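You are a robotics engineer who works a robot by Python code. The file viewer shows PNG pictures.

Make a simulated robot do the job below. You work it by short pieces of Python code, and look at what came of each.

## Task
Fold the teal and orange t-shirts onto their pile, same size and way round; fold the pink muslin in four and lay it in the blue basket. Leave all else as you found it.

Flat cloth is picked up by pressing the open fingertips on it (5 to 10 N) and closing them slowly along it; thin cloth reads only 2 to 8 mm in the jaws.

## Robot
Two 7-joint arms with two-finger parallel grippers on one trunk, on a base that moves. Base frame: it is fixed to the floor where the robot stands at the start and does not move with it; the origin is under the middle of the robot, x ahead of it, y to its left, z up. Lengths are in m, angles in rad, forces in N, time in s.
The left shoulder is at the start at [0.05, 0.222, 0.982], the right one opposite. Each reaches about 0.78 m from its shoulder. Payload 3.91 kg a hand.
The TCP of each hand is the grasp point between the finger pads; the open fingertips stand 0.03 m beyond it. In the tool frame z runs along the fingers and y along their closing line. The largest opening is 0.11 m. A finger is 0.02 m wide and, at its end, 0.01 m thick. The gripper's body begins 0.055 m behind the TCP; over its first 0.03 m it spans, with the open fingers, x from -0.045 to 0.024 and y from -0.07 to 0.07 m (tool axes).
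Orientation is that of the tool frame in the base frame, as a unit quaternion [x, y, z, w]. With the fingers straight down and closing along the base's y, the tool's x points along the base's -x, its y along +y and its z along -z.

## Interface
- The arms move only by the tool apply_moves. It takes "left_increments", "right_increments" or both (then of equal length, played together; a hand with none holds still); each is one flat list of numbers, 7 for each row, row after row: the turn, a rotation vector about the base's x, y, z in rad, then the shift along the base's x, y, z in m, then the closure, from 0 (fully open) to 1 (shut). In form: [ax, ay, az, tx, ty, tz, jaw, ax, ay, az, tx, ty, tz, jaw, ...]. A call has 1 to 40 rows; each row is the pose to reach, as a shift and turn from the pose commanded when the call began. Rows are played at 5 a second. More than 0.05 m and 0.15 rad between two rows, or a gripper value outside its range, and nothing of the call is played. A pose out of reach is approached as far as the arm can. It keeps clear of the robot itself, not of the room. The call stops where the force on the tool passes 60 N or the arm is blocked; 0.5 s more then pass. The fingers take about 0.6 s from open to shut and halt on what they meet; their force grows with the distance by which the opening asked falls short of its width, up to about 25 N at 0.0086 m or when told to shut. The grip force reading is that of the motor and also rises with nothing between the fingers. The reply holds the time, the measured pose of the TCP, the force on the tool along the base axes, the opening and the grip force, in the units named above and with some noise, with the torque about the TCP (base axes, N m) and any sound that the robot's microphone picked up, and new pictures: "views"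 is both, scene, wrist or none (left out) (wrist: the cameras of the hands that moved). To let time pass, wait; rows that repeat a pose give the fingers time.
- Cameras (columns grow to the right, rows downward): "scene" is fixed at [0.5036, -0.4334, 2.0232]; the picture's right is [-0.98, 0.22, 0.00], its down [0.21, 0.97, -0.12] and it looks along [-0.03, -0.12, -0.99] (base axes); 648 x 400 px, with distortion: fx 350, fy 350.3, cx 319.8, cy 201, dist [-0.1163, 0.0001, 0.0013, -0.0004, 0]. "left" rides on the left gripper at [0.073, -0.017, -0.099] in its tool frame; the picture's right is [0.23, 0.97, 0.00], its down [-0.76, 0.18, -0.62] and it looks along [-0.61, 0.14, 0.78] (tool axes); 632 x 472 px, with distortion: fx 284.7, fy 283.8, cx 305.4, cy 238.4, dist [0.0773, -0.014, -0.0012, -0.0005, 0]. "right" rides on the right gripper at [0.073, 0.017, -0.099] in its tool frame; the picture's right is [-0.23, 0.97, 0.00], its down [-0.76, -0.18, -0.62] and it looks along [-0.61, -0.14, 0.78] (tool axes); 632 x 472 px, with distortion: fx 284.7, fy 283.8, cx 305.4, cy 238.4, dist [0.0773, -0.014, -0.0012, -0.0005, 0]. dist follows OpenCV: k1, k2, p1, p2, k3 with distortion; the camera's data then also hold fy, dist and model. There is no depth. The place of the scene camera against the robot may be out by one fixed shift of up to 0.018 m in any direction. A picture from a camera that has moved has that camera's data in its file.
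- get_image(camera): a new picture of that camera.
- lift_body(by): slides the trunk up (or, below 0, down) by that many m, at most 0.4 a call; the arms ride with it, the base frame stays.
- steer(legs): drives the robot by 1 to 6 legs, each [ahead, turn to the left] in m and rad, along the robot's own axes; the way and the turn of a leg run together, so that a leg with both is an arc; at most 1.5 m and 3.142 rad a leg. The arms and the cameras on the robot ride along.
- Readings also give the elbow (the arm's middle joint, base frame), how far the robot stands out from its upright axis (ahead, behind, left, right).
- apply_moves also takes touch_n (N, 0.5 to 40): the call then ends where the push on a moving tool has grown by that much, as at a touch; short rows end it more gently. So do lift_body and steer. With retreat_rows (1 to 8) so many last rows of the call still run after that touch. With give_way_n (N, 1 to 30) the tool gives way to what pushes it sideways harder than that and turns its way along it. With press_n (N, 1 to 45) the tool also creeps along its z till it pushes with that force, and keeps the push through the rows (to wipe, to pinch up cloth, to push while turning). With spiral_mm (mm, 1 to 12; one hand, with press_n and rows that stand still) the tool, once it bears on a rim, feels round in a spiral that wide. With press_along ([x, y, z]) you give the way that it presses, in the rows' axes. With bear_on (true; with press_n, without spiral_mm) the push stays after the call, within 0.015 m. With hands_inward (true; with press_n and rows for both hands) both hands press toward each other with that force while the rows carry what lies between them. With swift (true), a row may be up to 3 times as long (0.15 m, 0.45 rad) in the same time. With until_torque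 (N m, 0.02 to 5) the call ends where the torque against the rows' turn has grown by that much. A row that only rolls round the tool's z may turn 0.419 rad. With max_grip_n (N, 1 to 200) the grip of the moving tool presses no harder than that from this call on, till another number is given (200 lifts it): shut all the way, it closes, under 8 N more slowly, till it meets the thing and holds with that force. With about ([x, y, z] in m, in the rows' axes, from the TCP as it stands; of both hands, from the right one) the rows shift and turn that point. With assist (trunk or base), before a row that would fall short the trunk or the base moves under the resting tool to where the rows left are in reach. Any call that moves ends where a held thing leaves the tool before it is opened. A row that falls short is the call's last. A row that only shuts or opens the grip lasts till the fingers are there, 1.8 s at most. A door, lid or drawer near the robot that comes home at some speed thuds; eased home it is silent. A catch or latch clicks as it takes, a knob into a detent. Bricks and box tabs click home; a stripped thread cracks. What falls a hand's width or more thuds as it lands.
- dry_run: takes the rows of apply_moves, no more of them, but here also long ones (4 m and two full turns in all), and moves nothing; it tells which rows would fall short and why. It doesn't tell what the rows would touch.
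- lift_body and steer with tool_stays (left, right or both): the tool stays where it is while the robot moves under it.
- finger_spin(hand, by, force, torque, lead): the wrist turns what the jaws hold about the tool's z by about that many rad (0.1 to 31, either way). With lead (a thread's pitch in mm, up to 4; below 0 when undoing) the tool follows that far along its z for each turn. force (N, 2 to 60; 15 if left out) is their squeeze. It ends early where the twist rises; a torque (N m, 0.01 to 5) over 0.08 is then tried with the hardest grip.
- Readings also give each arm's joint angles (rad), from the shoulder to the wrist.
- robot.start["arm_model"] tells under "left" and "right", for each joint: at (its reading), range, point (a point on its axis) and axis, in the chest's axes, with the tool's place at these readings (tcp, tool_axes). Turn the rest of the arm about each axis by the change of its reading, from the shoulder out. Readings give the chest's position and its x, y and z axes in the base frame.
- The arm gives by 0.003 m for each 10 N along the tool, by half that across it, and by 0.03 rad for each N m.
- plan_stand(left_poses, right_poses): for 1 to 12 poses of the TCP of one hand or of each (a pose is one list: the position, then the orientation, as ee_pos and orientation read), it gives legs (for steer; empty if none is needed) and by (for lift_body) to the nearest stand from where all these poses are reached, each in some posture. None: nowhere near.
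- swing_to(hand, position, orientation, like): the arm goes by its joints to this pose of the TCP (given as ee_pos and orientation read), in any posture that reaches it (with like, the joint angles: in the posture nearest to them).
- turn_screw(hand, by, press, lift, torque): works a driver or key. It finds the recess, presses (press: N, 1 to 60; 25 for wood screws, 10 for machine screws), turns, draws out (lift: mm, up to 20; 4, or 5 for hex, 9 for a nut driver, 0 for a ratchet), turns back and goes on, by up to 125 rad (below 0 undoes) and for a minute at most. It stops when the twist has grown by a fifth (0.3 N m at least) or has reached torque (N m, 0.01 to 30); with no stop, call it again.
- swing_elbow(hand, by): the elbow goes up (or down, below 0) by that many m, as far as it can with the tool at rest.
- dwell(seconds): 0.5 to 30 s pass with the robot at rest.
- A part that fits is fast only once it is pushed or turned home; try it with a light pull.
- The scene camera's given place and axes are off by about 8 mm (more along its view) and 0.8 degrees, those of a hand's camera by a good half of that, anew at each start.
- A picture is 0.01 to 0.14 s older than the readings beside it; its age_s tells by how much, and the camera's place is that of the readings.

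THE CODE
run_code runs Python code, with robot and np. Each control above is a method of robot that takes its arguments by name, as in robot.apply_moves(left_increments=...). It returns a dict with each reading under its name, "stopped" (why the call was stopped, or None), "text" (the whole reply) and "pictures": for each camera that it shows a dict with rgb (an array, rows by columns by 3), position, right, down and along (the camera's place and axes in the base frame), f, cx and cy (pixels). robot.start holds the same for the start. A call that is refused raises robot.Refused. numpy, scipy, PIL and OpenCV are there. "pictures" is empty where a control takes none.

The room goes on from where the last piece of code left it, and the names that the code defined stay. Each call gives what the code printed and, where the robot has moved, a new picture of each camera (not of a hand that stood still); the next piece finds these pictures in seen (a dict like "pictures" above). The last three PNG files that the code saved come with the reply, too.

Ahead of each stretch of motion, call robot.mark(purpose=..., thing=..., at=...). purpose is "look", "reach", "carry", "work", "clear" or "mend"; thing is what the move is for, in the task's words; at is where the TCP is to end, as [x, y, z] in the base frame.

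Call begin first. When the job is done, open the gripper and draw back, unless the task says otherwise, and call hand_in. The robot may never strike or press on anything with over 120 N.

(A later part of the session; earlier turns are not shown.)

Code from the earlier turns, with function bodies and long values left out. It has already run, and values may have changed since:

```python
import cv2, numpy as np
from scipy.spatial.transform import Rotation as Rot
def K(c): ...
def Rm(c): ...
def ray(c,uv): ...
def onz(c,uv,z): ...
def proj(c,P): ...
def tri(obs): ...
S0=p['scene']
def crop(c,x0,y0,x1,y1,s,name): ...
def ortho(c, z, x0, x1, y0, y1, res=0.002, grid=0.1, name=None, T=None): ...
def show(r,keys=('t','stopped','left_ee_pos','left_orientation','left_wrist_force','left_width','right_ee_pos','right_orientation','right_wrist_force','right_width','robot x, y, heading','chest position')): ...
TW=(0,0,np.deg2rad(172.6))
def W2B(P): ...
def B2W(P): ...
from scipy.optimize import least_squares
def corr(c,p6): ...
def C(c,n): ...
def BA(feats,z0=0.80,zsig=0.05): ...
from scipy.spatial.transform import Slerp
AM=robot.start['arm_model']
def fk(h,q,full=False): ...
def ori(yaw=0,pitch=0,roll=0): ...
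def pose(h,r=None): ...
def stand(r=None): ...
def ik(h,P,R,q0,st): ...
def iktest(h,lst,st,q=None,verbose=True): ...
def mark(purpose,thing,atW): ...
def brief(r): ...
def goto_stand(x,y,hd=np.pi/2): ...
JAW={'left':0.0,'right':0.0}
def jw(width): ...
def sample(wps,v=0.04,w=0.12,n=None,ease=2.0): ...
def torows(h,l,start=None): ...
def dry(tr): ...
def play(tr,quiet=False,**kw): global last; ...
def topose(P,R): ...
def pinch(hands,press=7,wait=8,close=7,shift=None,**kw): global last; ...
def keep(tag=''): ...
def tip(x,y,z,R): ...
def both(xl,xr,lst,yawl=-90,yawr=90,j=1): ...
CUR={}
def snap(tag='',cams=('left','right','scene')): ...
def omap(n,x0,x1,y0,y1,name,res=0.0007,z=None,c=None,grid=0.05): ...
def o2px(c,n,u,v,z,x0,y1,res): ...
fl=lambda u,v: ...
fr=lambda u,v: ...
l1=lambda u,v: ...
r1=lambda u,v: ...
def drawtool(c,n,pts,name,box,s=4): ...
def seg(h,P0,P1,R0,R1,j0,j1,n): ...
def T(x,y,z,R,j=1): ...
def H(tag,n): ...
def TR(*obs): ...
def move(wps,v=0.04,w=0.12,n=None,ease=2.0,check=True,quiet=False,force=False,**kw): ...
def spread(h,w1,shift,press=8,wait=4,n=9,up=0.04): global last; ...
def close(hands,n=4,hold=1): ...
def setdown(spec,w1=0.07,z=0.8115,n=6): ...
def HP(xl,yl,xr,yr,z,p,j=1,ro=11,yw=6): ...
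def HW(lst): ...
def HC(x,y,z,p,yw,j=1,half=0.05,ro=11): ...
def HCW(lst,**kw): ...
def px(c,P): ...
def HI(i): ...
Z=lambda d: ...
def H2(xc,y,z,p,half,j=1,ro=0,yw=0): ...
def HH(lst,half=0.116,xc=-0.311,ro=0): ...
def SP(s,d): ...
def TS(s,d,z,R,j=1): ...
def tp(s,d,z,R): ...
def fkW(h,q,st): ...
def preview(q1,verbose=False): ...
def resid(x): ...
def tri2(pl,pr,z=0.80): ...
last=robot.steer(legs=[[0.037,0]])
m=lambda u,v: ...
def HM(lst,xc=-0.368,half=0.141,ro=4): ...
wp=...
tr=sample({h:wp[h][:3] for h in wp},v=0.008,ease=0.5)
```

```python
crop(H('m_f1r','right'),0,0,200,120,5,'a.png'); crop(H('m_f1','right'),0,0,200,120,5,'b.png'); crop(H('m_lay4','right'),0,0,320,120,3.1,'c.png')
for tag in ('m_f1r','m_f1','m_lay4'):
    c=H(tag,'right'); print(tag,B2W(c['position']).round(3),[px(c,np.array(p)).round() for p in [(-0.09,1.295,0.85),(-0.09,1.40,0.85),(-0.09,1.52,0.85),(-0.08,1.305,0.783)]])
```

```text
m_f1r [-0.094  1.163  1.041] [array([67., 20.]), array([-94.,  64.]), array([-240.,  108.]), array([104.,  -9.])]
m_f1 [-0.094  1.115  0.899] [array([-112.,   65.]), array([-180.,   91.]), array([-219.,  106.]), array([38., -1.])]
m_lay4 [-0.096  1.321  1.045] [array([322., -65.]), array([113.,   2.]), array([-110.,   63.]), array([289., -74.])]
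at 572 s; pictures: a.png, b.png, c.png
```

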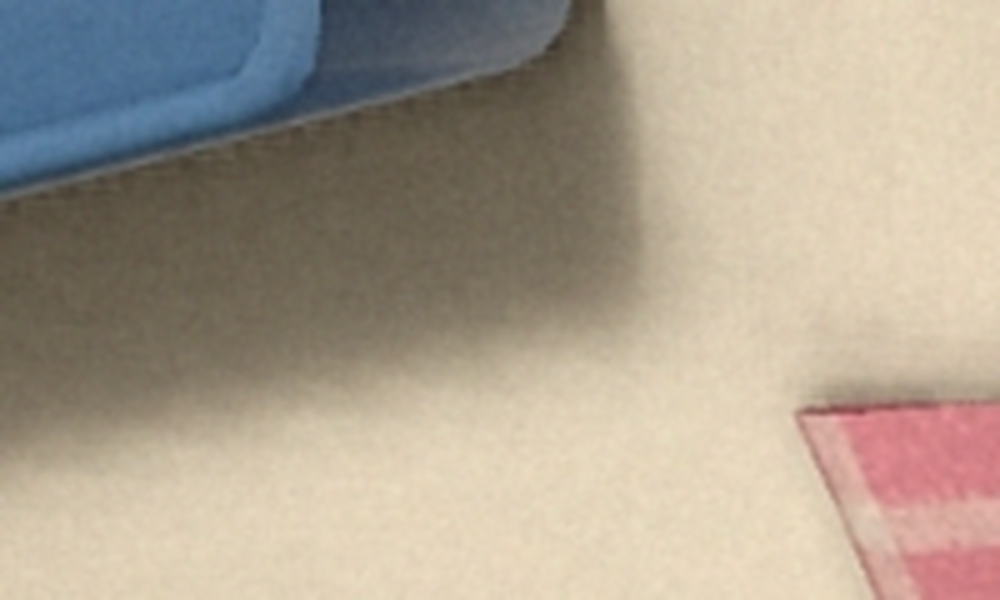

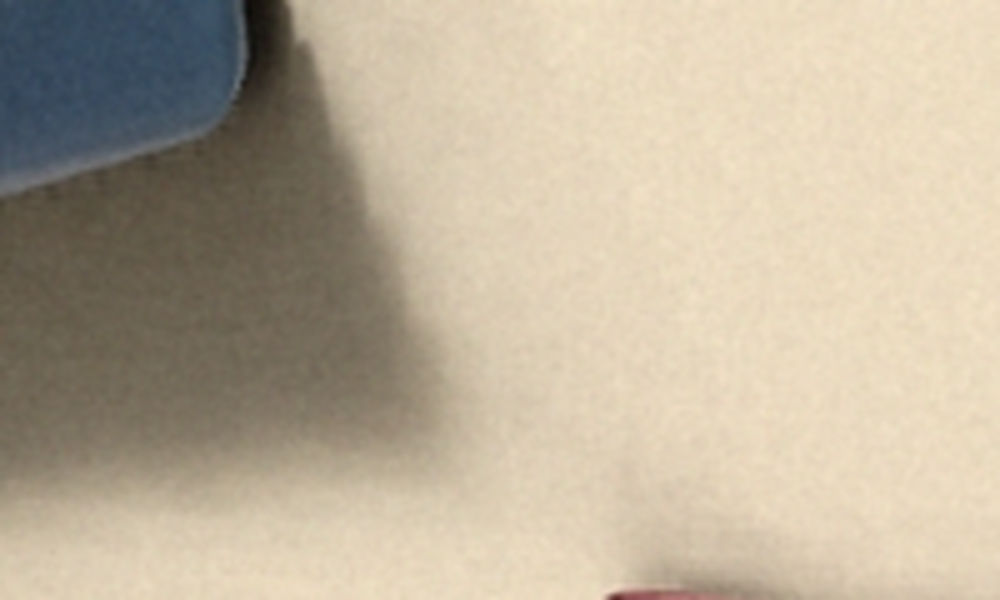

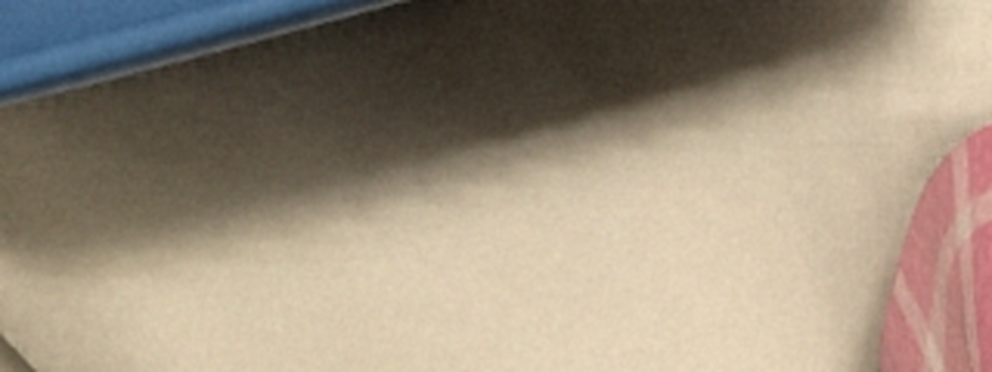

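```python
def hit(c,uv,z):
    f=lambda p:px(c,np.array([p[0],p[1],z]))-np.array(uv)
    s=least_squares(f,[-0.09,1.3]); return s.x.round(4)
c=H('m_f1r','right')
print('bottom',hit(c,(112,7),0.783),hit(H('m_f1','right'),(46,22),0.783), hit(c,(114,0),0.783),hit(H('m_f1','right'),(49,8),0.783))
for z in (0.84,0.85,0.86,0.87): print(z,hit(c,(61,16),z),hit(c,(64,3),z))
def near(x,y,z,lean=0,j=1,t=11): return T(x,y,z,Rot.from_euler('y',lean,degrees=True)*ori(0,t,0),j)
def far(x,y,z,lean=0,j=1,t=11): return T(x,y,z,Rot.from_euler('y',lean,degrees=True)*ori(180,-t,0),j)
for hd in (105,115,125):
    st=np.array([-0.29,0.768,1.128,np.radians(hd)]); print('heading',hd)
    iktest('left',[pose('left'),near(-0.30,1.183,0.9)[:2],near(-0.16,1.183,0.782)[:2],near(-0.31,1.183,0.92)[:2],near(-0.45,1.19,0.8,-15)[:2]],st)
    iktest('right',[pose('right'),T(-0.16,1.26,0.9,ori(135,-5,0))[:2],far(-0.147,1.283,0.782)[:2],far(-0.31,1.283,0.92)[:2],far(-0.45,1.29,0.8,-15)[:2]],st)
print(AM['left']['range'],AM['right']['range'])
```

```text
bottom [-0.0882  1.3057] [-0.0879  1.3109] [-0.0853  1.3018] [-0.0839  1.3016]
0.84 [-0.0876  1.3039] [-0.0833  1.2979]
0.85 [-0.0879  1.2968] [-0.0839  1.2911]
0.86 [-0.0882  1.2898] [-0.0844  1.2844]
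0.87 [-0.0886  1.2828] [-0.085   1.2776]
heading 105
left [-0.47   1.189  0.95 ] q [ 1.52  0.48 -1.47  1.68  1.54 -1.56 -0.64] err 0.000 0.00 elbow [-0.7   0.99  1.12]
left [-0.3    1.177  0.929] q [ 1.45 -0.01 -1.48  1.58  1.26 -1.61  1.31] err 0.000 0.00 elbow [-0.57  1.05  1.09]
left [-0.16   1.177  0.811] q [ 1.13 -0.37 -1.57  1.15  0.94 -1.42  1.28] err 0.017 0.08 elbow [-0.46  1.03  1.01]
left [-0.31   1.177  0.949] q [ 1.35 -0.   -1.32  1.61  1.17 -1.76  1.25] err 0.000 0.00 elbow [-0.57  1.05  1.07]
left [-0.458  1.184  0.828] q [ 1.04  0.55 -1.29  1.74  1.15 -1.31  0.88] err 0.000 0.00 elbow [-0.71  0.95  1.  ]
right [-0.174  1.188  0.95 ] q [ 1.57  1.07 -1.53  2.15  1.56 -1.53 -0.24] err 0.000 0.00 elbow [0.11 1.09 1.13]
right [-0.16   1.263  0.93 ] q [ 1.53  0.93 -1.55  1.72  1.62 -1.61 -1.3 ] err 0.000 0.00 elbow [0.08 1.12 1.12]
right [-0.147  1.289  0.811] q [ 1.32  0.81 -1.62  1.4   1.59 -1.44 -2.3 ] err 0.000 0.00 elbow [0.05 1.13 1.07]
right [-0.31   1.289  0.949] q [ 1.56  0.4  -1.53  1.22  1.72 -1.69 -2.05] err 0.000 0.00 elbow [-0.07  1.17  1.13]
right [-0.458  1.296  0.828] q [ 1.36 -0.37 -1.57  0.19  1.42 -1.6  -2.28] err 0.024 0.11 elbow [-0.28  1.1   1.07]
heading 115
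left [-0.47   1.189  0.95 ] q [ 1.53  0.22 -1.48  1.48  1.54 -1.56 -0.76] err 0.000 0.00 elbow [-0.68  0.97  1.12]
left [-0.3    1.177  0.929] q [ 1.46 -0.21 -1.5   1.41  1.27 -1.57  1.17] err 0.000 0.00 elbow [-0.56  1.01  1.1 ]
left [-0.16   1.177  0.811] q [ 1.04 -0.37 -1.57  1.26  0.85 -1.33  1.19] err 0.044 0.20 elbow [-0.5   0.98  0.99]
left [-0.31   1.177  0.949] q [ 1.47 -0.19 -1.44  1.43  1.27 -1.63  1.16] err 0.000 0.00 elbow [-0.57  1.01  1.1 ]
left [-0.458  1.184  0.828] q [ 1.18  0.32 -1.45  1.56  1.25 -1.24  0.79] err 0.000 0.00 elbow [-0.69  0.93  1.02]
right [-0.174  1.188  0.95 ] q [ 1.57  1.36 -1.52  2.29  1.57 -1.53 -0.21] err 0.000 0.00 elbow [0.12 1.1  1.13]
right [-0.16   1.263  0.93 ] q [ 1.53  1.23 -1.55  1.89  1.63 -1.6  -1.26] err 0.000 0.00 elbow [0.09 1.13 1.12]
right [-0.147  1.289  0.811] q [ 1.31  1.11 -1.65  1.59  1.6  -1.38 -2.24] err 0.000 0.00 elbow [0.06 1.15 1.09]
right [-0.31   1.289  0.949] q [ 1.57  0.7  -1.55  1.46  1.75 -1.67 -1.94] err 0.000 0.00 elbow [-0.05  1.2   1.13]
right [-0.458  1.296  0.828] q [ 1.36 -0.24 -1.6   0.14  1.49 -1.68 -2.29] err 0.003 0.02 elbow [-0.31  1.12  1.07]
heading 125
left [-0.47   1.189  0.95 ] q [ 1.54 -0.03 -1.49  1.26  1.54 -1.55 -0.9 ] err 0.000 0.00 elbow [-0.65  0.94  1.12]
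left [-0.3    1.177  0.929] q [ 1.52 -0.37 -1.57  1.3   1.35 -1.45  1.06] err 0.007 0.03 elbow [-0.55  0.98  1.11]
left [-0.16   1.177  0.811] q [ 0.91 -0.37 -1.57  1.36  0.73 -1.26  1.08] err 0.071 0.32 elbow [-0.52  0.93  0.96]
left [-0.31   1.177  0.949] q [ 1.6  -0.37 -1.57  1.28  1.43 -1.46  1.05] err 0.002 0.01 elbow [-0.55  0.98  1.14]
left [-0.458  1.184  0.828] q [ 1.31  0.08 -1.63  1.35  1.42 -1.13  0.68] err 0.000 0.00 elbow [-0.67  0.91  1.05]
right [-0.174  1.188  0.95 ] q [ 1.58  1.68 -1.53  2.42  1.58 -1.53 -0.23] err 0.000 0.00 elbow [0.12 1.1  1.13]
right [-0.16   1.263  0.93 ] q [ 1.54  1.53 -1.57  2.03  1.63 -1.58 -1.25] err 0.000 0.00 elbow [0.09 1.13 1.13]
right [-0.147  1.289  0.811] q [ 1.33  1.4  -1.73  1.73  1.62 -1.3  -2.22] err 0.000 0.00 elbow [0.06 1.16 1.11]
right [-0.31   1.289  0.949] q [ 1.6   1.   -1.58  1.66  1.77 -1.64 -1.87] err 0.000 0.00 elbow [-0.04  1.22  1.13]
right [-0.458  1.296  0.828] q [ 1.41  0.26 -1.72  0.81  1.66 -1.64 -1.95] err 0.000 0.00 elbow [-0.26  1.21  1.08]
[[-1.15192, 2.96706], [-0.40143, 2.56563], [-2.56563, 2.56563], [0.03491, 2.51327], [-2.86234, 2.86234], [-2.00713, 2.00713], [-3.00197, 3.00197]] [[-1.15192, 2.96706], [-0.40143, 2.56563], [-2.56563, 2.56563], [0.03491, 2.51327], [-2.86234, 2.86234], [-2.00713, 2.00713], [-3.00197, 3.00197]]
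at 572 s; pictures: none, as the robot has not moved
```

```python
def chain(h,lst,st):
    q=np.array(last[h+'_joint angles']); Pp,Rp=pose(h); out=[]
    for P,R in lst:
        sl=Slerp([0,1],Rot.concatenate([Rp,R]))
        for s in (0.33,0.66): q,_,_,_=ik(h,Pp+(np.array(P)-Pp)*s,sl(s),q,st)
        q,ep,er,pts=ik(h,P,R,q,st); Pp,Rp=np.array(P),R
        out.append('q2 %.2f q4 %.2f q7 %.2f e%.3f'%(q[1],q[3],q[6],ep))
    return ' | '.join(out)
for hd in (90,95,100):
    st=np.array([-0.29,0.768,1.128,np.radians(hd)]); print('heading',hd)
    for tn in (11,17):
        print(' L',tn,chain('left',[near(-0.30,1.183,0.9,t=tn)[:2],near(-0.158,1.183,0.782,t=tn)[:2],near(-0.31,1.183,0.92,t=tn)[:2],near(-0.45,1.19,0.8,0,t=tn)[:2]],st))
    for tf,ln in ((11,20),(5,10),(5,20)):
        print(' R',tf,ln,chain('right',[T(-0.16,1.26,0.9,ori(135,-5,0))[:2],far(-0.147,1.283,0.782,t=tf)[:2],far(-0.31,1.283,0.92,ln/2,t=tf)[:2],far(-0.45,1.29,0.8,ln,t=tf)[:2],far(-0.485,1.29,0.8,ln+3,t=tf)[:2]],st))
```

```text
heading 90
 L 11 q2 0.31 q4 1.84 q7 1.49 e0.000 | q2 -0.18 q4 1.26 q7 1.48 e0.000 | q2 0.34 q4 1.86 q7 1.48 e0.000 | q2 0.79 q4 1.98 q7 1.24 e0.000
 L 17 q2 0.32 q4 1.92 q7 1.55 e0.000 | q2 -0.17 q4 1.34 q7 1.56 e0.000 | q2 0.35 q4 1.95 q7 1.53 e0.000 | q2 0.82 q4 2.06 q7 1.30 e0.000
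 R 11 20 q2 0.50 q4 1.42 q7 -1.43 e0.000 | q2 0.35 q4 1.03 q7 -2.47 e0.000 | q2 0.05 q4 0.88 q7 -2.31 e0.000 | q2 -0.37 q4 0.31 q7 -2.56 e0.015 | q2 -0.37 q4 0.37 q7 -2.52 e0.024
 R 5 10 q2 0.50 q4 1.42 q7 -1.43 e0.000 | q2 0.43 q4 1.19 q7 -2.37 e0.000 | q2 0.06 q4 1.00 q7 -2.20 e0.000 | q2 -0.37 q4 0.45 q7 -2.35 e0.017 | q2 -0.37 q4 0.50 q7 -2.31 e0.027
 R 5 20 q2 0.50 q4 1.42 q7 -1.43 e0.000 | q2 0.43 q4 1.19 q7 -2.37 e0.000 | q2 0.12 q4 1.06 q7 -2.21 e0.000 | q2 -0.37 q4 0.35 q7 -2.51 e0.005 | q2 -0.37 q4 0.41 q7 -2.46 e0.014
heading 95
 L 11 q2 0.21 q4 1.76 q7 1.43 e0.000 | q2 -0.29 q4 1.16 q7 1.41 e0.000 | q2 0.23 q4 1.78 q7 1.42 e0.000 | q2 0.67 q4 1.90 q7 1.19 e0.000
 L 17 q2 0.21 q4 1.84 q7 1.49 e0.000 | q2 -0.27 q4 1.25 q7 1.49 e0.000 | q2 0.24 q4 1.87 q7 1.47 e0.000 | q2 0.70 q4 1.98 q7 1.25 e0.000
 R 11 20 q2 0.64 q4 1.53 q7 -1.38 e0.000 | q2 0.51 q4 1.17 q7 -2.40 e0.000 | q2 0.21 q4 1.05 q7 -2.23 e0.000 | q2 -0.37 q4 0.16 q7 -2.63 e0.004 | q2 -0.37 q4 0.23 q7 -2.59 e0.012
 R 5 10 q2 0.64 q4 1.53 q7 -1.38 e0.000 | q2 0.58 q4 1.32 q7 -2.31 e0.000 | q2 0.21 q4 1.15 q7 -2.12 e0.000 | q2 -0.37 q4 0.31 q7 -2.41 e0.004 | q2 -0.37 q4 0.37 q7 -2.36 e0.013
 R 5 20 q2 0.64 q4 1.53 q7 -1.38 e0.000 | q2 0.58 q4 1.32 q7 -2.31 e0.000 | q2 0.27 q4 1.20 q7 -2.13 e0.000 | q2 -0.19 q4 0.56 q7 -2.38 e0.000 | q2 -0.37 q4 0.27 q7 -2.53 e0.001
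heading 100
 L 11 q2 0.10 q4 1.67 q7 1.37 e0.000 | q2 -0.37 q4 1.09 q7 1.31 e0.003 | q2 0.11 q4 1.70 q7 1.32 e0.000 | q2 0.54 q4 1.82 q7 1.08 e0.000
 L 17 q2 0.11 q4 1.76 q7 1.42 e0.000 | q2 -0.37 q4 1.15 q7 1.39 e0.000 | q2 0.13 q4 1.79 q7 1.38 e0.000 | q2 0.58 q4 1.90 q7 1.16 e0.000
 R 11 20 q2 0.79 q4 1.63 q7 -1.34 e0.000 | q2 0.67 q4 1.29 q7 -2.34 e0.000 | q2 0.37 q4 1.19 q7 -2.15 e0.000 | q2 -0.11 q4 0.55 q7 -2.43 e0.000 | q2 -0.34 q4 0.14 q7 -2.63 e0.001
 R 5 10 q2 0.79 q4 1.63 q7 -1.34 e0.000 | q2 0.72 q4 1.43 q7 -2.25 e0.000 | q2 0.36 q4 1.28 q7 -2.05 e0.000 | q2 -0.17 q4 0.57 q7 -2.26 e0.000 | q2 -0.37 q4 0.22 q7 -2.42 e0.001
 R 5 20 q2 0.79 q4 1.63 q7 -1.34 e0.000 | q2 0.72 q4 1.43 q7 -2.25 e0.000 | q2 0.42 q4 1.33 q7 -2.07 e0.000 | q2 0.00 q4 0.80 q7 -2.25 e0.000 | q2 -0.12 q4 0.63 q7 -2.32 e0.000
at 572 s; pictures: none, as the robot has not moved
```

```python
omap('scene',-0.85,0.25,0.3,1.25,'a.png',0.0012,z=0.1,grid=0.1)
ortho(C(S0,'scene') if True else S0,0.1,-0.85,0.25,0.0,1.25,0.0013,0.1,'b.png',TW)
crop(S0,150,0,648,400,2,'c.png')
print(robot.start['stands out'] if 'stands out' in robot.start else list(robot.start.keys()))
print(B2W(np.array([0,0,0])),TW)
```

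```text
[0.5, 0.29, 0.4, 0.53]
[0. 0. 0.] (0, 0, np.float64(3.0124382889422128))
at 572 s; pictures: a.png, b.png, c.png
```

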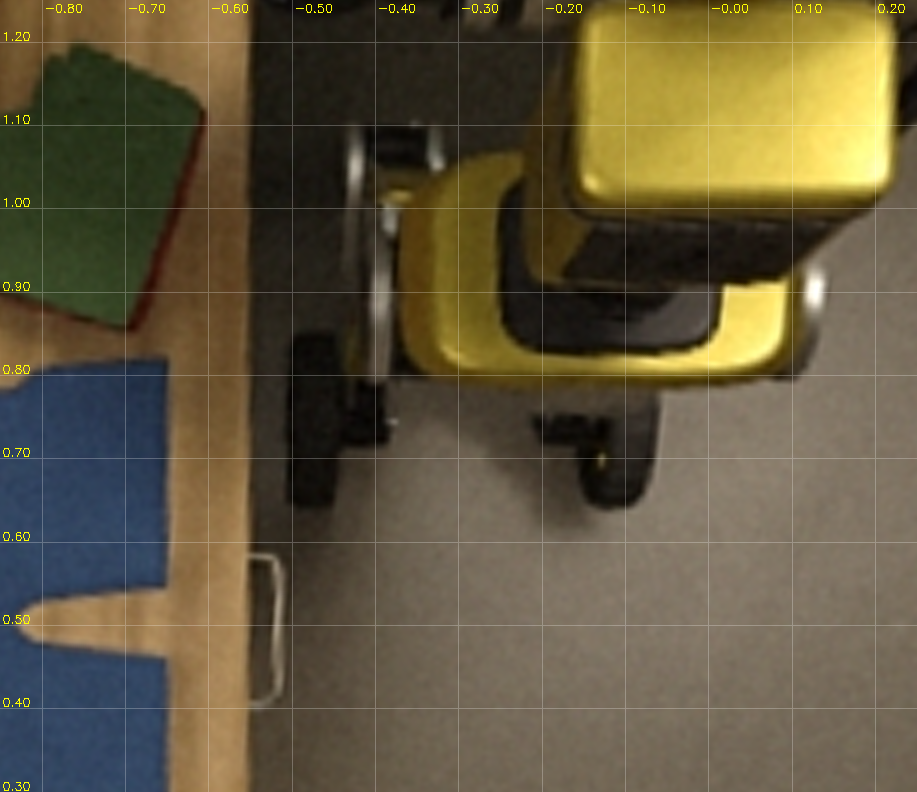

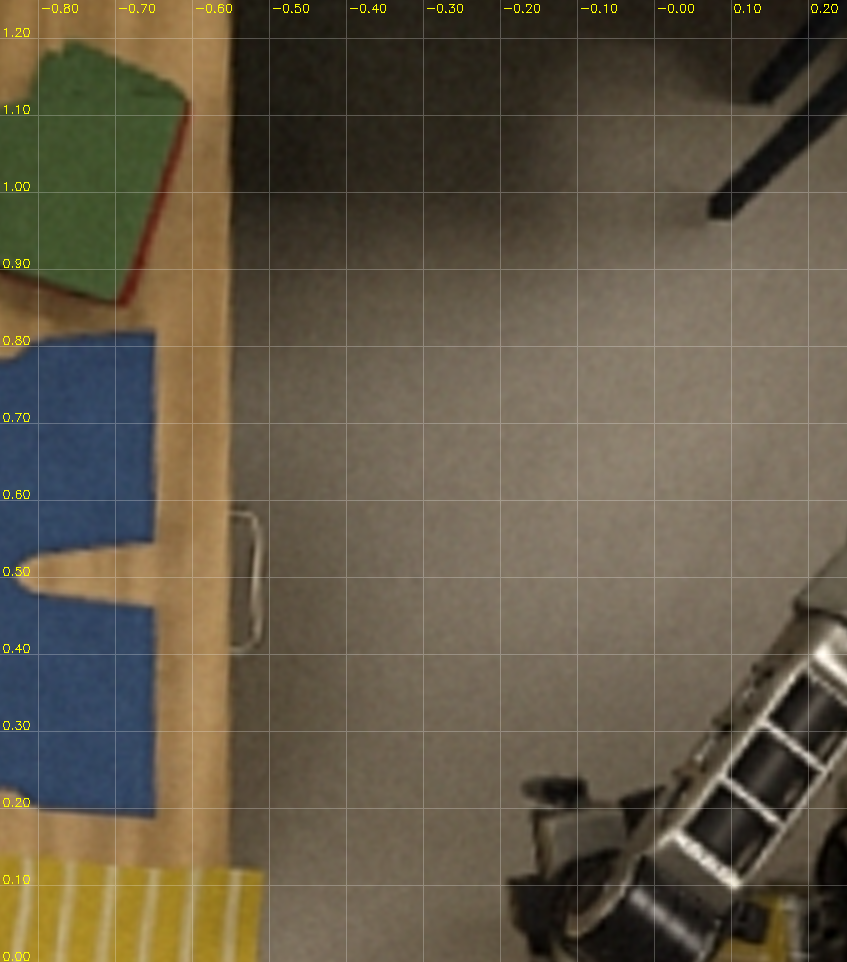

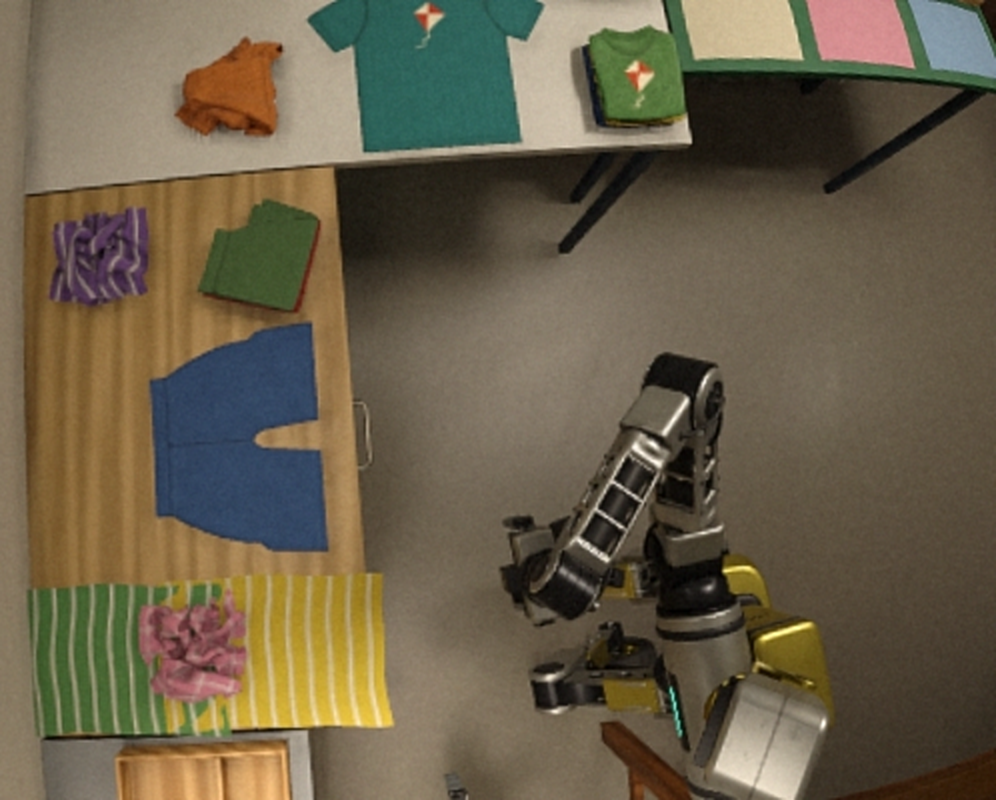

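```python
wp={'left':[T(-0.38,1.175,0.915,ori(-55,8,-2),jw(0.05)),T(-0.24,1.175,0.88,ori(-12,11,0),jw(0.05)),near(-0.159,1.183,0.825,0,jw(0.05),t=12)],
    'right':[T(-0.16,1.26,0.915,ori(125,-3,2),jw(0.048)),T(-0.148,1.285,0.88,ori(168,-9,0),jw(0.046)),far(-0.147,1.283,0.825,0,jw(0.045),t=10)]}
mark('reach','pink muslin',far(-0.147,1.283,0.782)[0])
move(wp,v=0.04,w=0.13)
snap('m_p2')
omap('left',-0.26,-0.06,1.12,1.34,'a.png',0.0003,z=0.785,grid=0.02); omap('right',-0.26,-0.06,1.12,1.34,'b.png',0.0003,z=0.785,grid=0.02)
```

```text
DRY: every row is in reach
t=575.2 stopped=None
 left P=[-0.1594  1.1769  0.8541] z=[ 0.    0.21 -0.98] y=[-1. -0. -0.] F=[ 0.3 -1.   0.7] w=0.0504 gf=0.1 q=[ 1.3  -0.16 -1.58  1.34  1.1  -1.53  1.51]
 right P=[-0.1464  1.2885  0.854 ] z=[-0.   -0.18 -0.98] y=[ 1. -0. -0.] F=[0.3 0.8 2.2] w=0.0466 gf=0.1 q=[ 1.4   0.4  -1.56  1.12  1.57 -1.58 -2.42] 
 stand [-0.29   0.768  1.129  1.566] left joints allow a turn about the tool's z of: [4.538, -1.92] right joints allow a turn about the tool's z of: [5.411, -0.524]
at 575 s; pictures: scene, right, left, a.png, b.png
```

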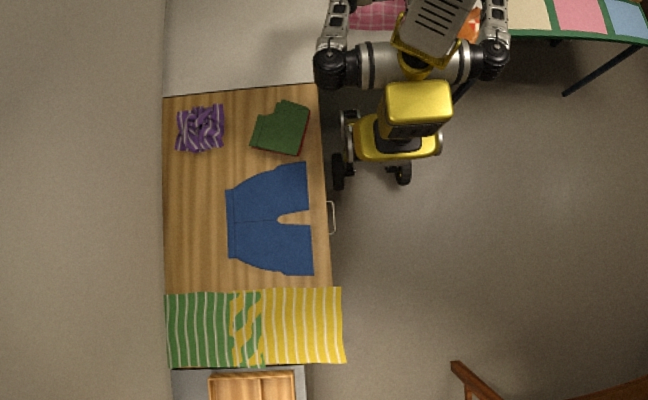

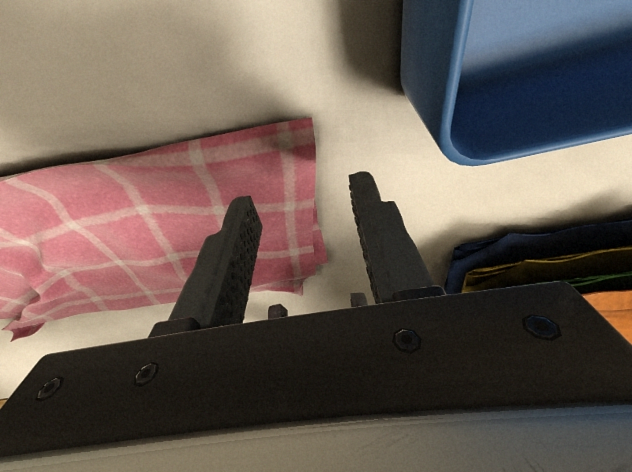

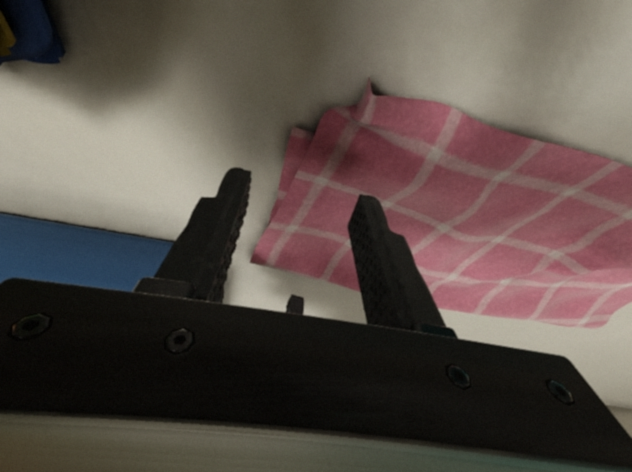

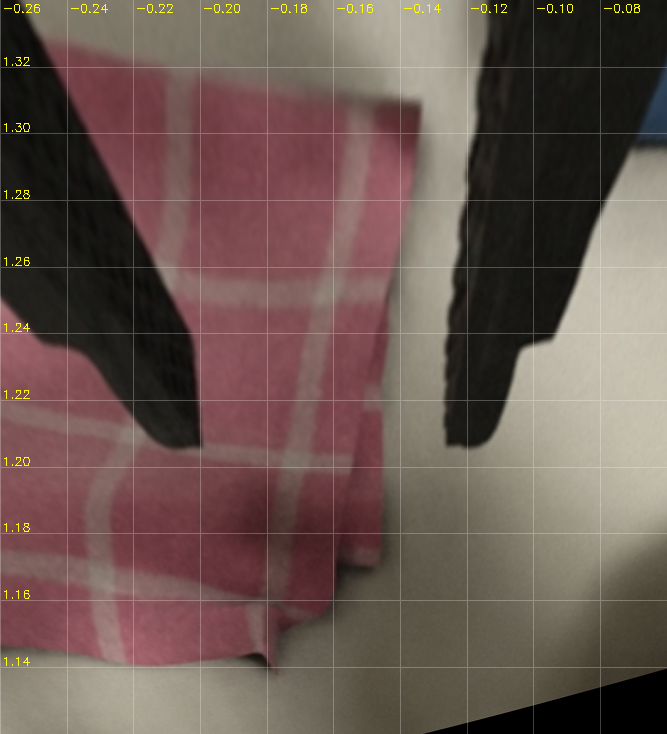

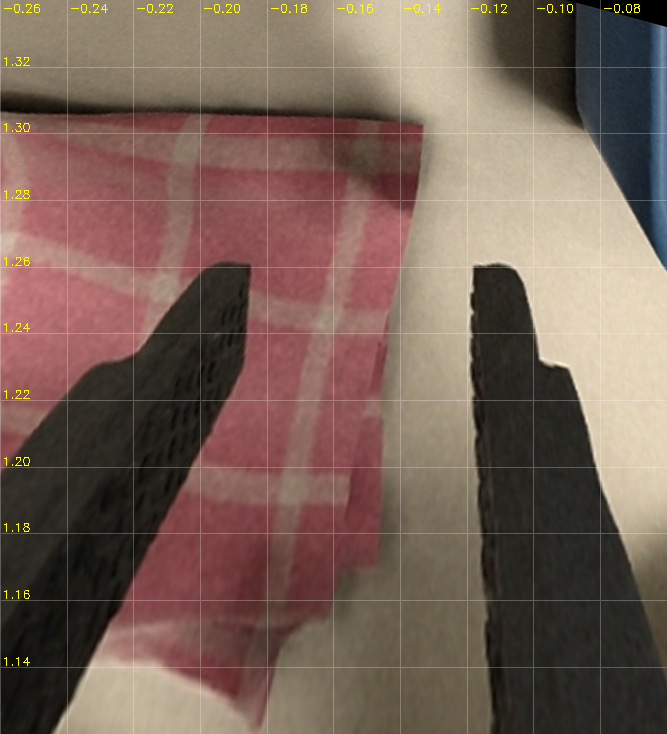

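```python
move({'left':[near(-0.159,1.184,0.783,0,jw(0.05),t=12)],'right':[far(-0.147,1.284,0.783,0,jw(0.045),t=10)]},v=0.02,quiet=True)
pinch(['left','right'],press=7,wait=3,close=7,shift={'left':np.array([-0.018,0,0]),'right':np.array([-0.016,0,0])})
snap('m_p2c',('left','right'))
crop(CUR['left'],150,50,500,330,2.6,'a.png'); crop(CUR['right'],120,50,470,330,2.6,'b.png')
```

```text
DRY: every row is in reach
t=579.3 stopped=None
 left P=[-0.1749  1.1785  0.8129] z=[ 0.    0.21 -0.98] y=[-1.    0.01 -0.  ] F=[3.  0.8 7.9] w=0.0017 gf=15.1 q=[ 1.25 -0.11 -1.64  1.34  1.06 -1.45  1.5 ]
 right P=[-0.1632  1.2887  0.8125] z=[ 0.   -0.17 -0.99] y=[1. 0. 0.] F=[ 3.  -1.8  8.1] w=0.0040 gf=24.7 q=[ 1.34  0.33 -1.61  1.04  1.55 -1.49 -2.43] 
 stand [-0.29   0.767  1.128  1.566] left joints allow a turn about the tool's z of: [4.538, -2.094] right joints allow a turn about the tool's z of: [5.411, -0.524]
at 579 s; pictures: scene, right, left, a.png, b.png
```

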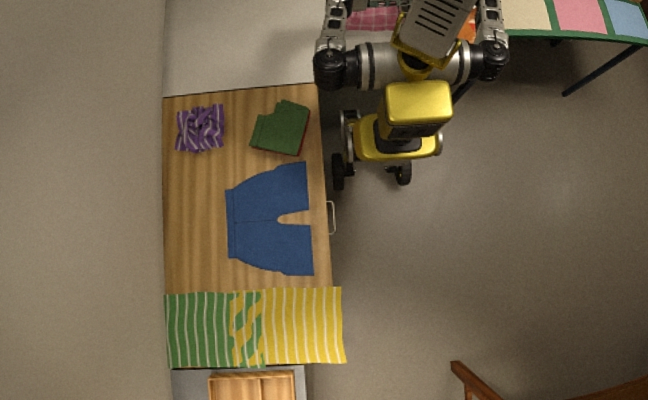

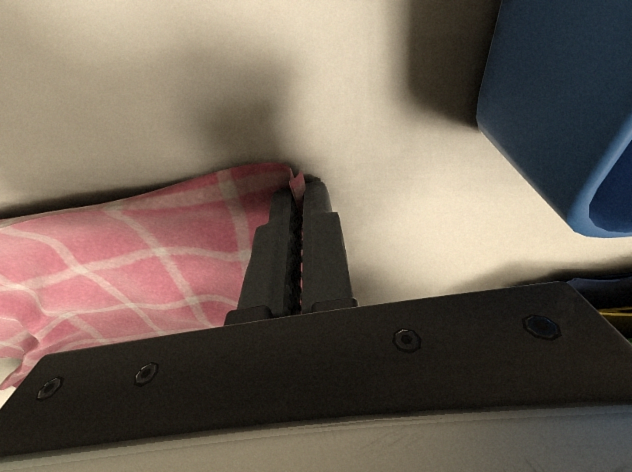

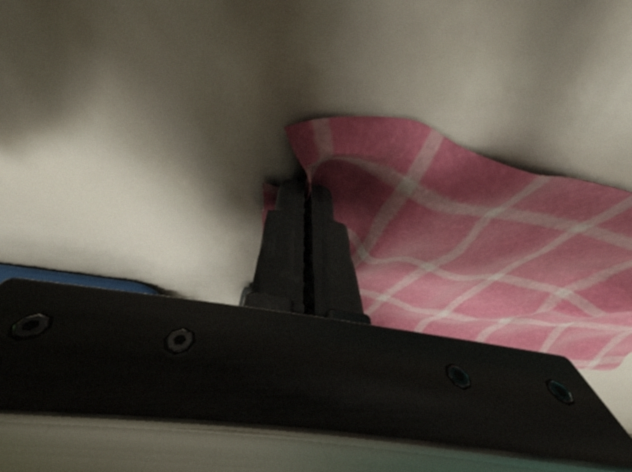

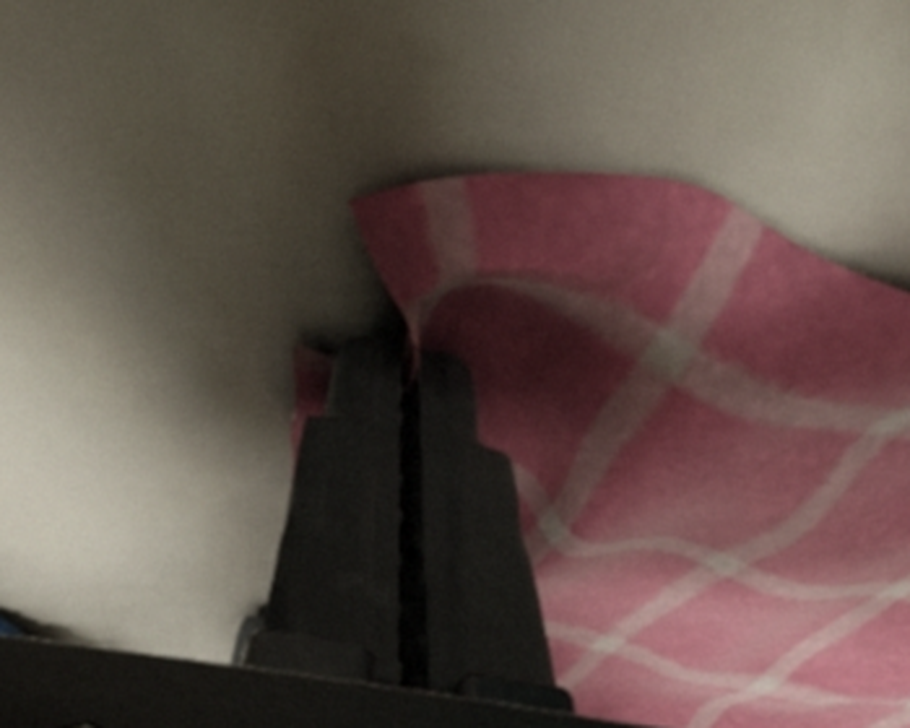

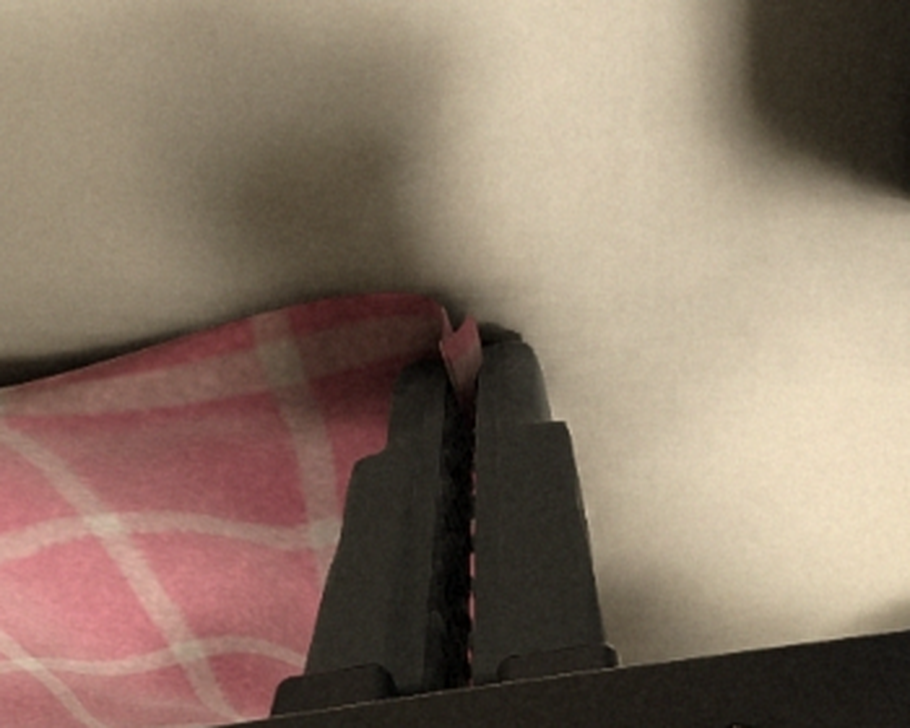

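```python
print(hit(CUR['left'],(263,183),0.784))
mark('mend','pink muslin',near(-0.178,1.188,0.783)[0])
wp={'left':[near(-0.175,1.185,0.791,1,1,t=12),near(-0.160,1.188,0.793,5,jw(0.052),t=12),near(-0.160,1.189,0.7855,5,jw(0.052),t=12)]}
move(wp,v=0.012,w=0.06,ease=1.0)
snap('m_p2d',('left',))
crop(CUR['left'],150,50,500,330,2.6,'a.png'); omap('left',-0.24,-0.1,1.12,1.26,'b.png',0.0002,z=0.785,grid=0.02)
```

```text
[-0.1525  1.1806]
DRY: every row is in reach
t=580.4 stopped=None
 left P=[-0.1593  1.1817  0.8139] z=[-0.09  0.2  -0.97] y=[-1.   -0.    0.09] F=[-2.4 -1.3  5.8] w=0.0512 gf=0.1 q=[ 1.26 -0.24 -1.66  1.18  1.08 -1.51  1.46]
 right P=[-0.1634  1.2888  0.8126] z=[ 0.   -0.17 -0.99] y=[1. 0. 0.] F=[2.9 0.5 7.2] w=0.0038 gf=24.9 q=[ 1.34  0.33 -1.61  1.04  1.55 -1.49 -2.43] 
 stand [-0.29   0.767  1.128  1.566] left joints allow a turn about the tool's z of: [4.538, -1.745]
at 580 s; pictures: scene, left, a.png, b.png
```

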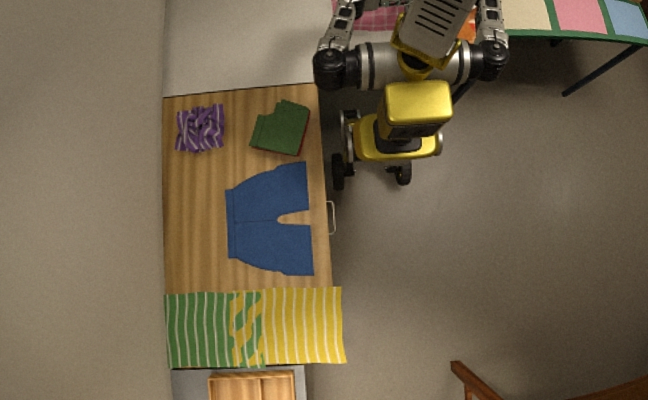

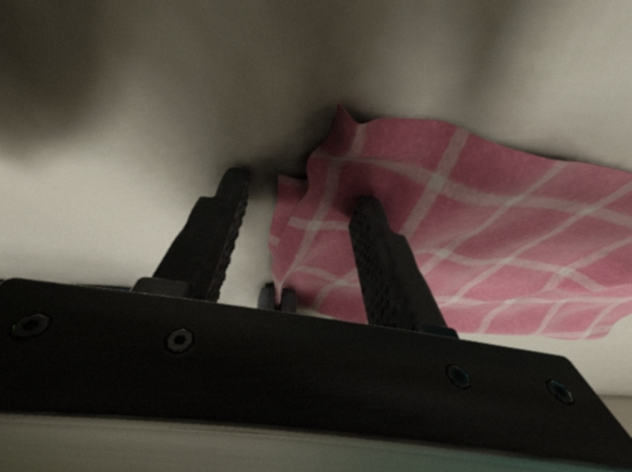

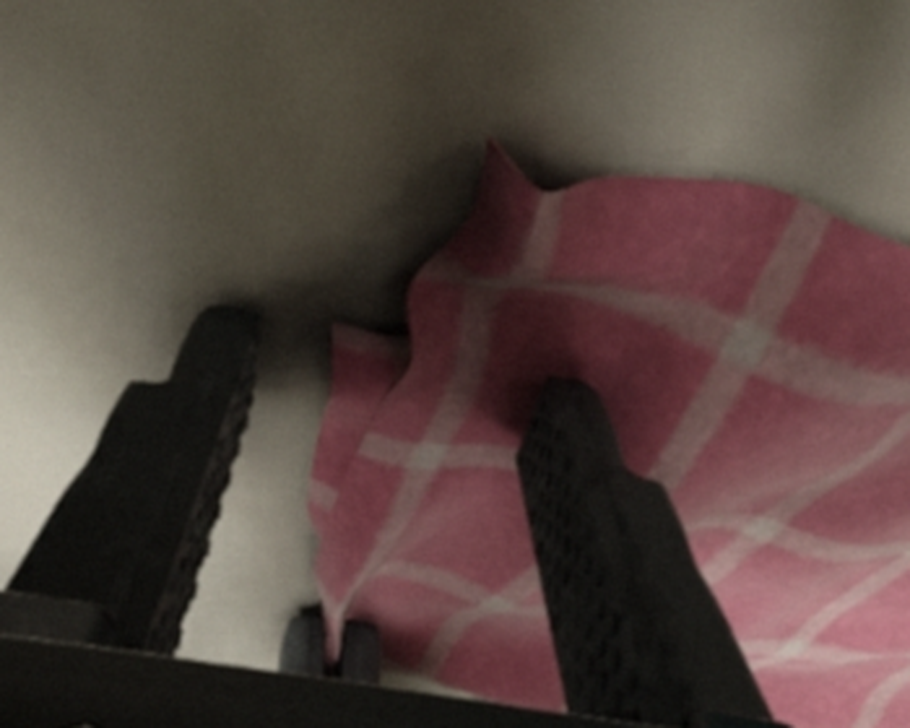

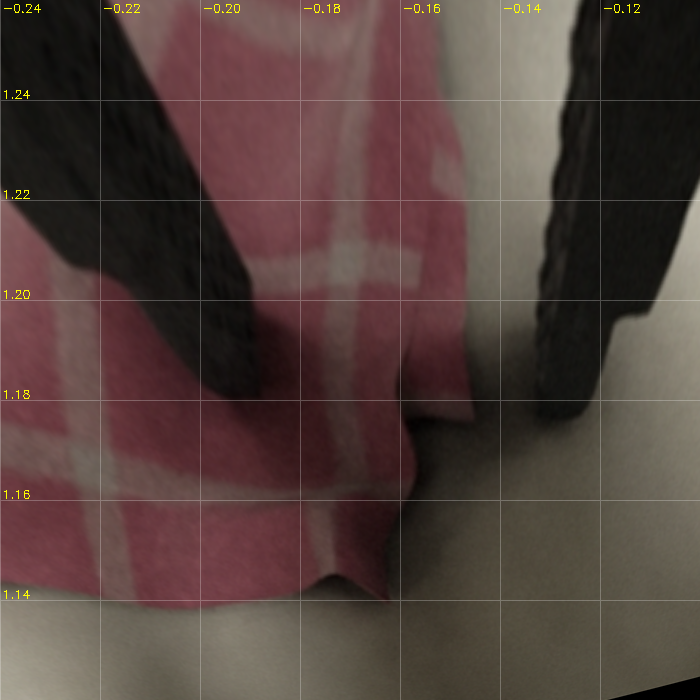

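```python
def pinch2(h,pre,shift,press=8,wait=3,close=8):
    global last
    j0=JAW[h]; rows=[]; pre=W2B(pre); sh=W2B(shift)
    for i in range(wait): rows+=[0,0,0]+[float(x) for x in pre*(i+1)/wait]+[j0]
    for i in range(close):
        f=(i+1)/close; rows+=[0,0,0]+[float(x) for x in pre+sh*f]+[float(j0+(1-j0)*f)]
    rows+=[0,0,0]+[float(x) for x in pre+sh]+[1.0]
    r=robot.dry_run(**{h+'_increments':rows}); print(r['text'])
    if 'every row' not in r['text']: return
    last=robot.apply_moves(press_n=press,**{h+'_increments':rows}); JAW[h]=1.0; brief(last)
pinch2('left',np.array([0,0.006,0]),np.array([-0.019,0,0]),press=8,wait=2)
snap('m_p2e',('left',))
crop(CUR['left'],150,50,500,330,2.6,'a.png')
```

```text
every row is in reach
t=583.0 stopped=None
 left P=[-0.1776  1.1891  0.8126] z=[-0.09  0.21 -0.97] y=[-1.   -0.01  0.09] F=[3.  1.7 6.8] w=0.0023 gf=21.0 q=[ 1.26 -0.17 -1.65  1.24  1.06 -1.51  1.46]
 right P=[-0.1634  1.2888  0.8125] z=[-0.   -0.17 -0.99] y=[ 1. -0. -0.] F=[ 2.6 -0.1  8. ] w=0.0038 gf=25.3 q=[ 1.34  0.33 -1.61  1.04  1.55 -1.49 -2.43] 
 stand [-0.29   0.767  1.128  1.566] left joints allow a turn about the tool's z of: [4.538, -1.92]
at 583 s; pictures: scene, left, a.png
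```

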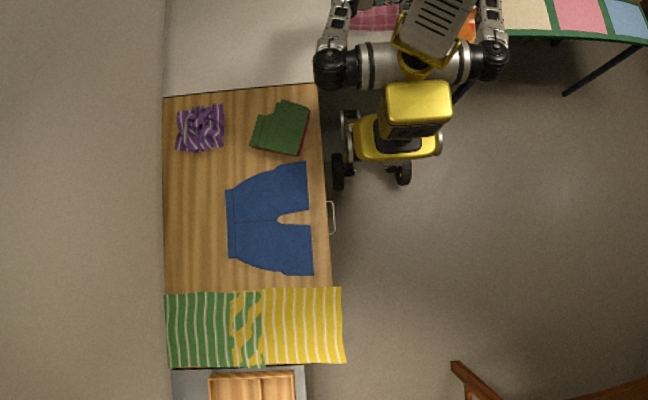

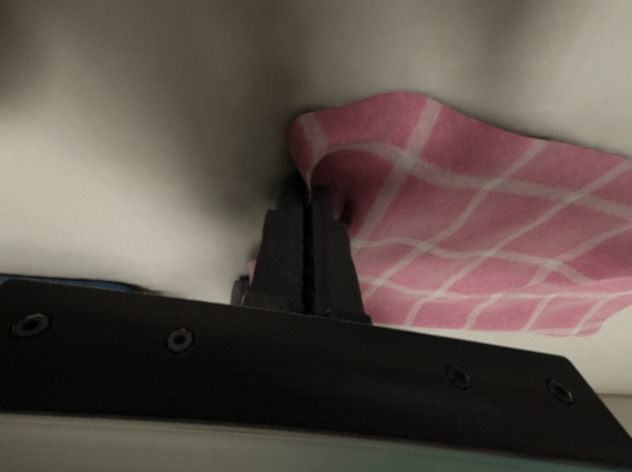

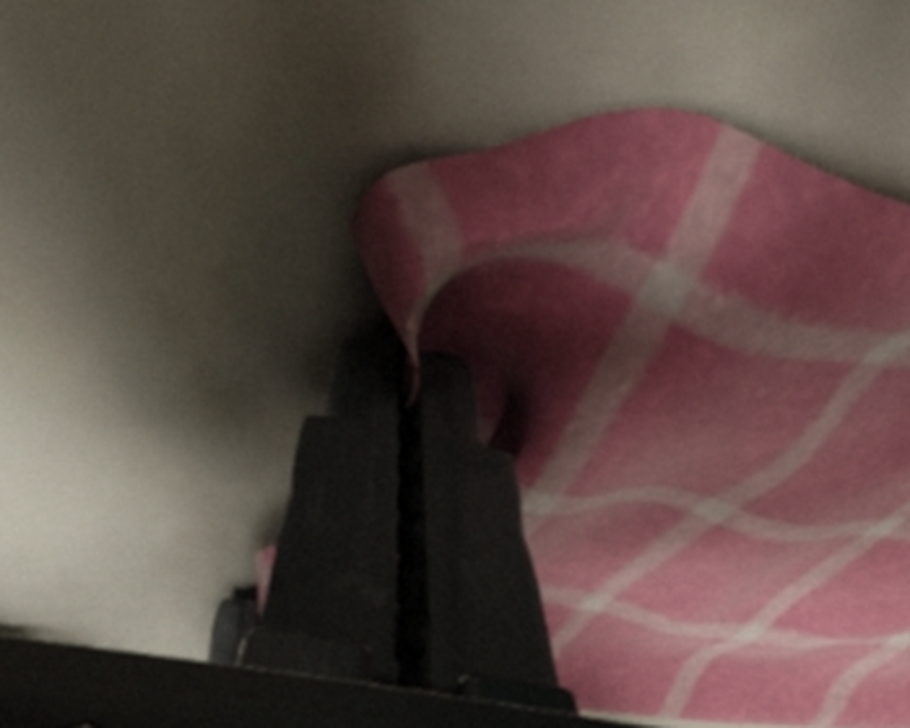

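```python
def F2(lst,yn=1.193,yf=1.285):
    return {'left':[near(xn,yn,z,ln,j,t=12) for (xf,xn,z,ln,lf,j) in lst],'right':[far(xf,yf,z,lf,j,t=10) for (xf,xn,z,ln,lf,j) in lst]}
wp=F2([(-0.176,-0.192,0.835,3,2,1),(-0.215,-0.226,0.882,0,3,1),(-0.255,-0.262,0.905,-4,4,1)])
mark('work','pink muslin',wp['right'][-1][0])
move(wp,v=0.02,w=0.1)
snap('m_f2a')
crop(CUR['left'],100,0,632,380,1.8,'a.png'); crop(CUR['right'],0,0,532,380,1.8,'b.png')
```

```text
DRY: every row is in reach
t=585.5 stopped=None
 left P=[-0.2647  1.1868  0.9308] z=[ 0.06  0.2  -0.98] y=[-1.    0.   -0.06] F=[ 1.7 -0.3 -0.3] w=0.0023 gf=21.2 q=[ 1.4   0.23 -1.43  1.75  1.22 -1.62  1.48]
 right P=[-0.2527  1.2897  0.9308] z=[-0.07 -0.18 -0.98] y=[ 1.   -0.   -0.07] F=[2.  1.  0.6] w=0.0036 gf=25.2 q=[ 1.51  0.16 -1.5   1.    1.66 -1.66 -2.3 ] 
 stand [-0.29   0.768  1.13   1.566] left joints allow a turn about the tool's z of: [4.538, -1.745] right joints allow a turn about the tool's z of: [5.411, -0.698]
at 585 s; pictures: scene, right, left, a.png, b.png
```

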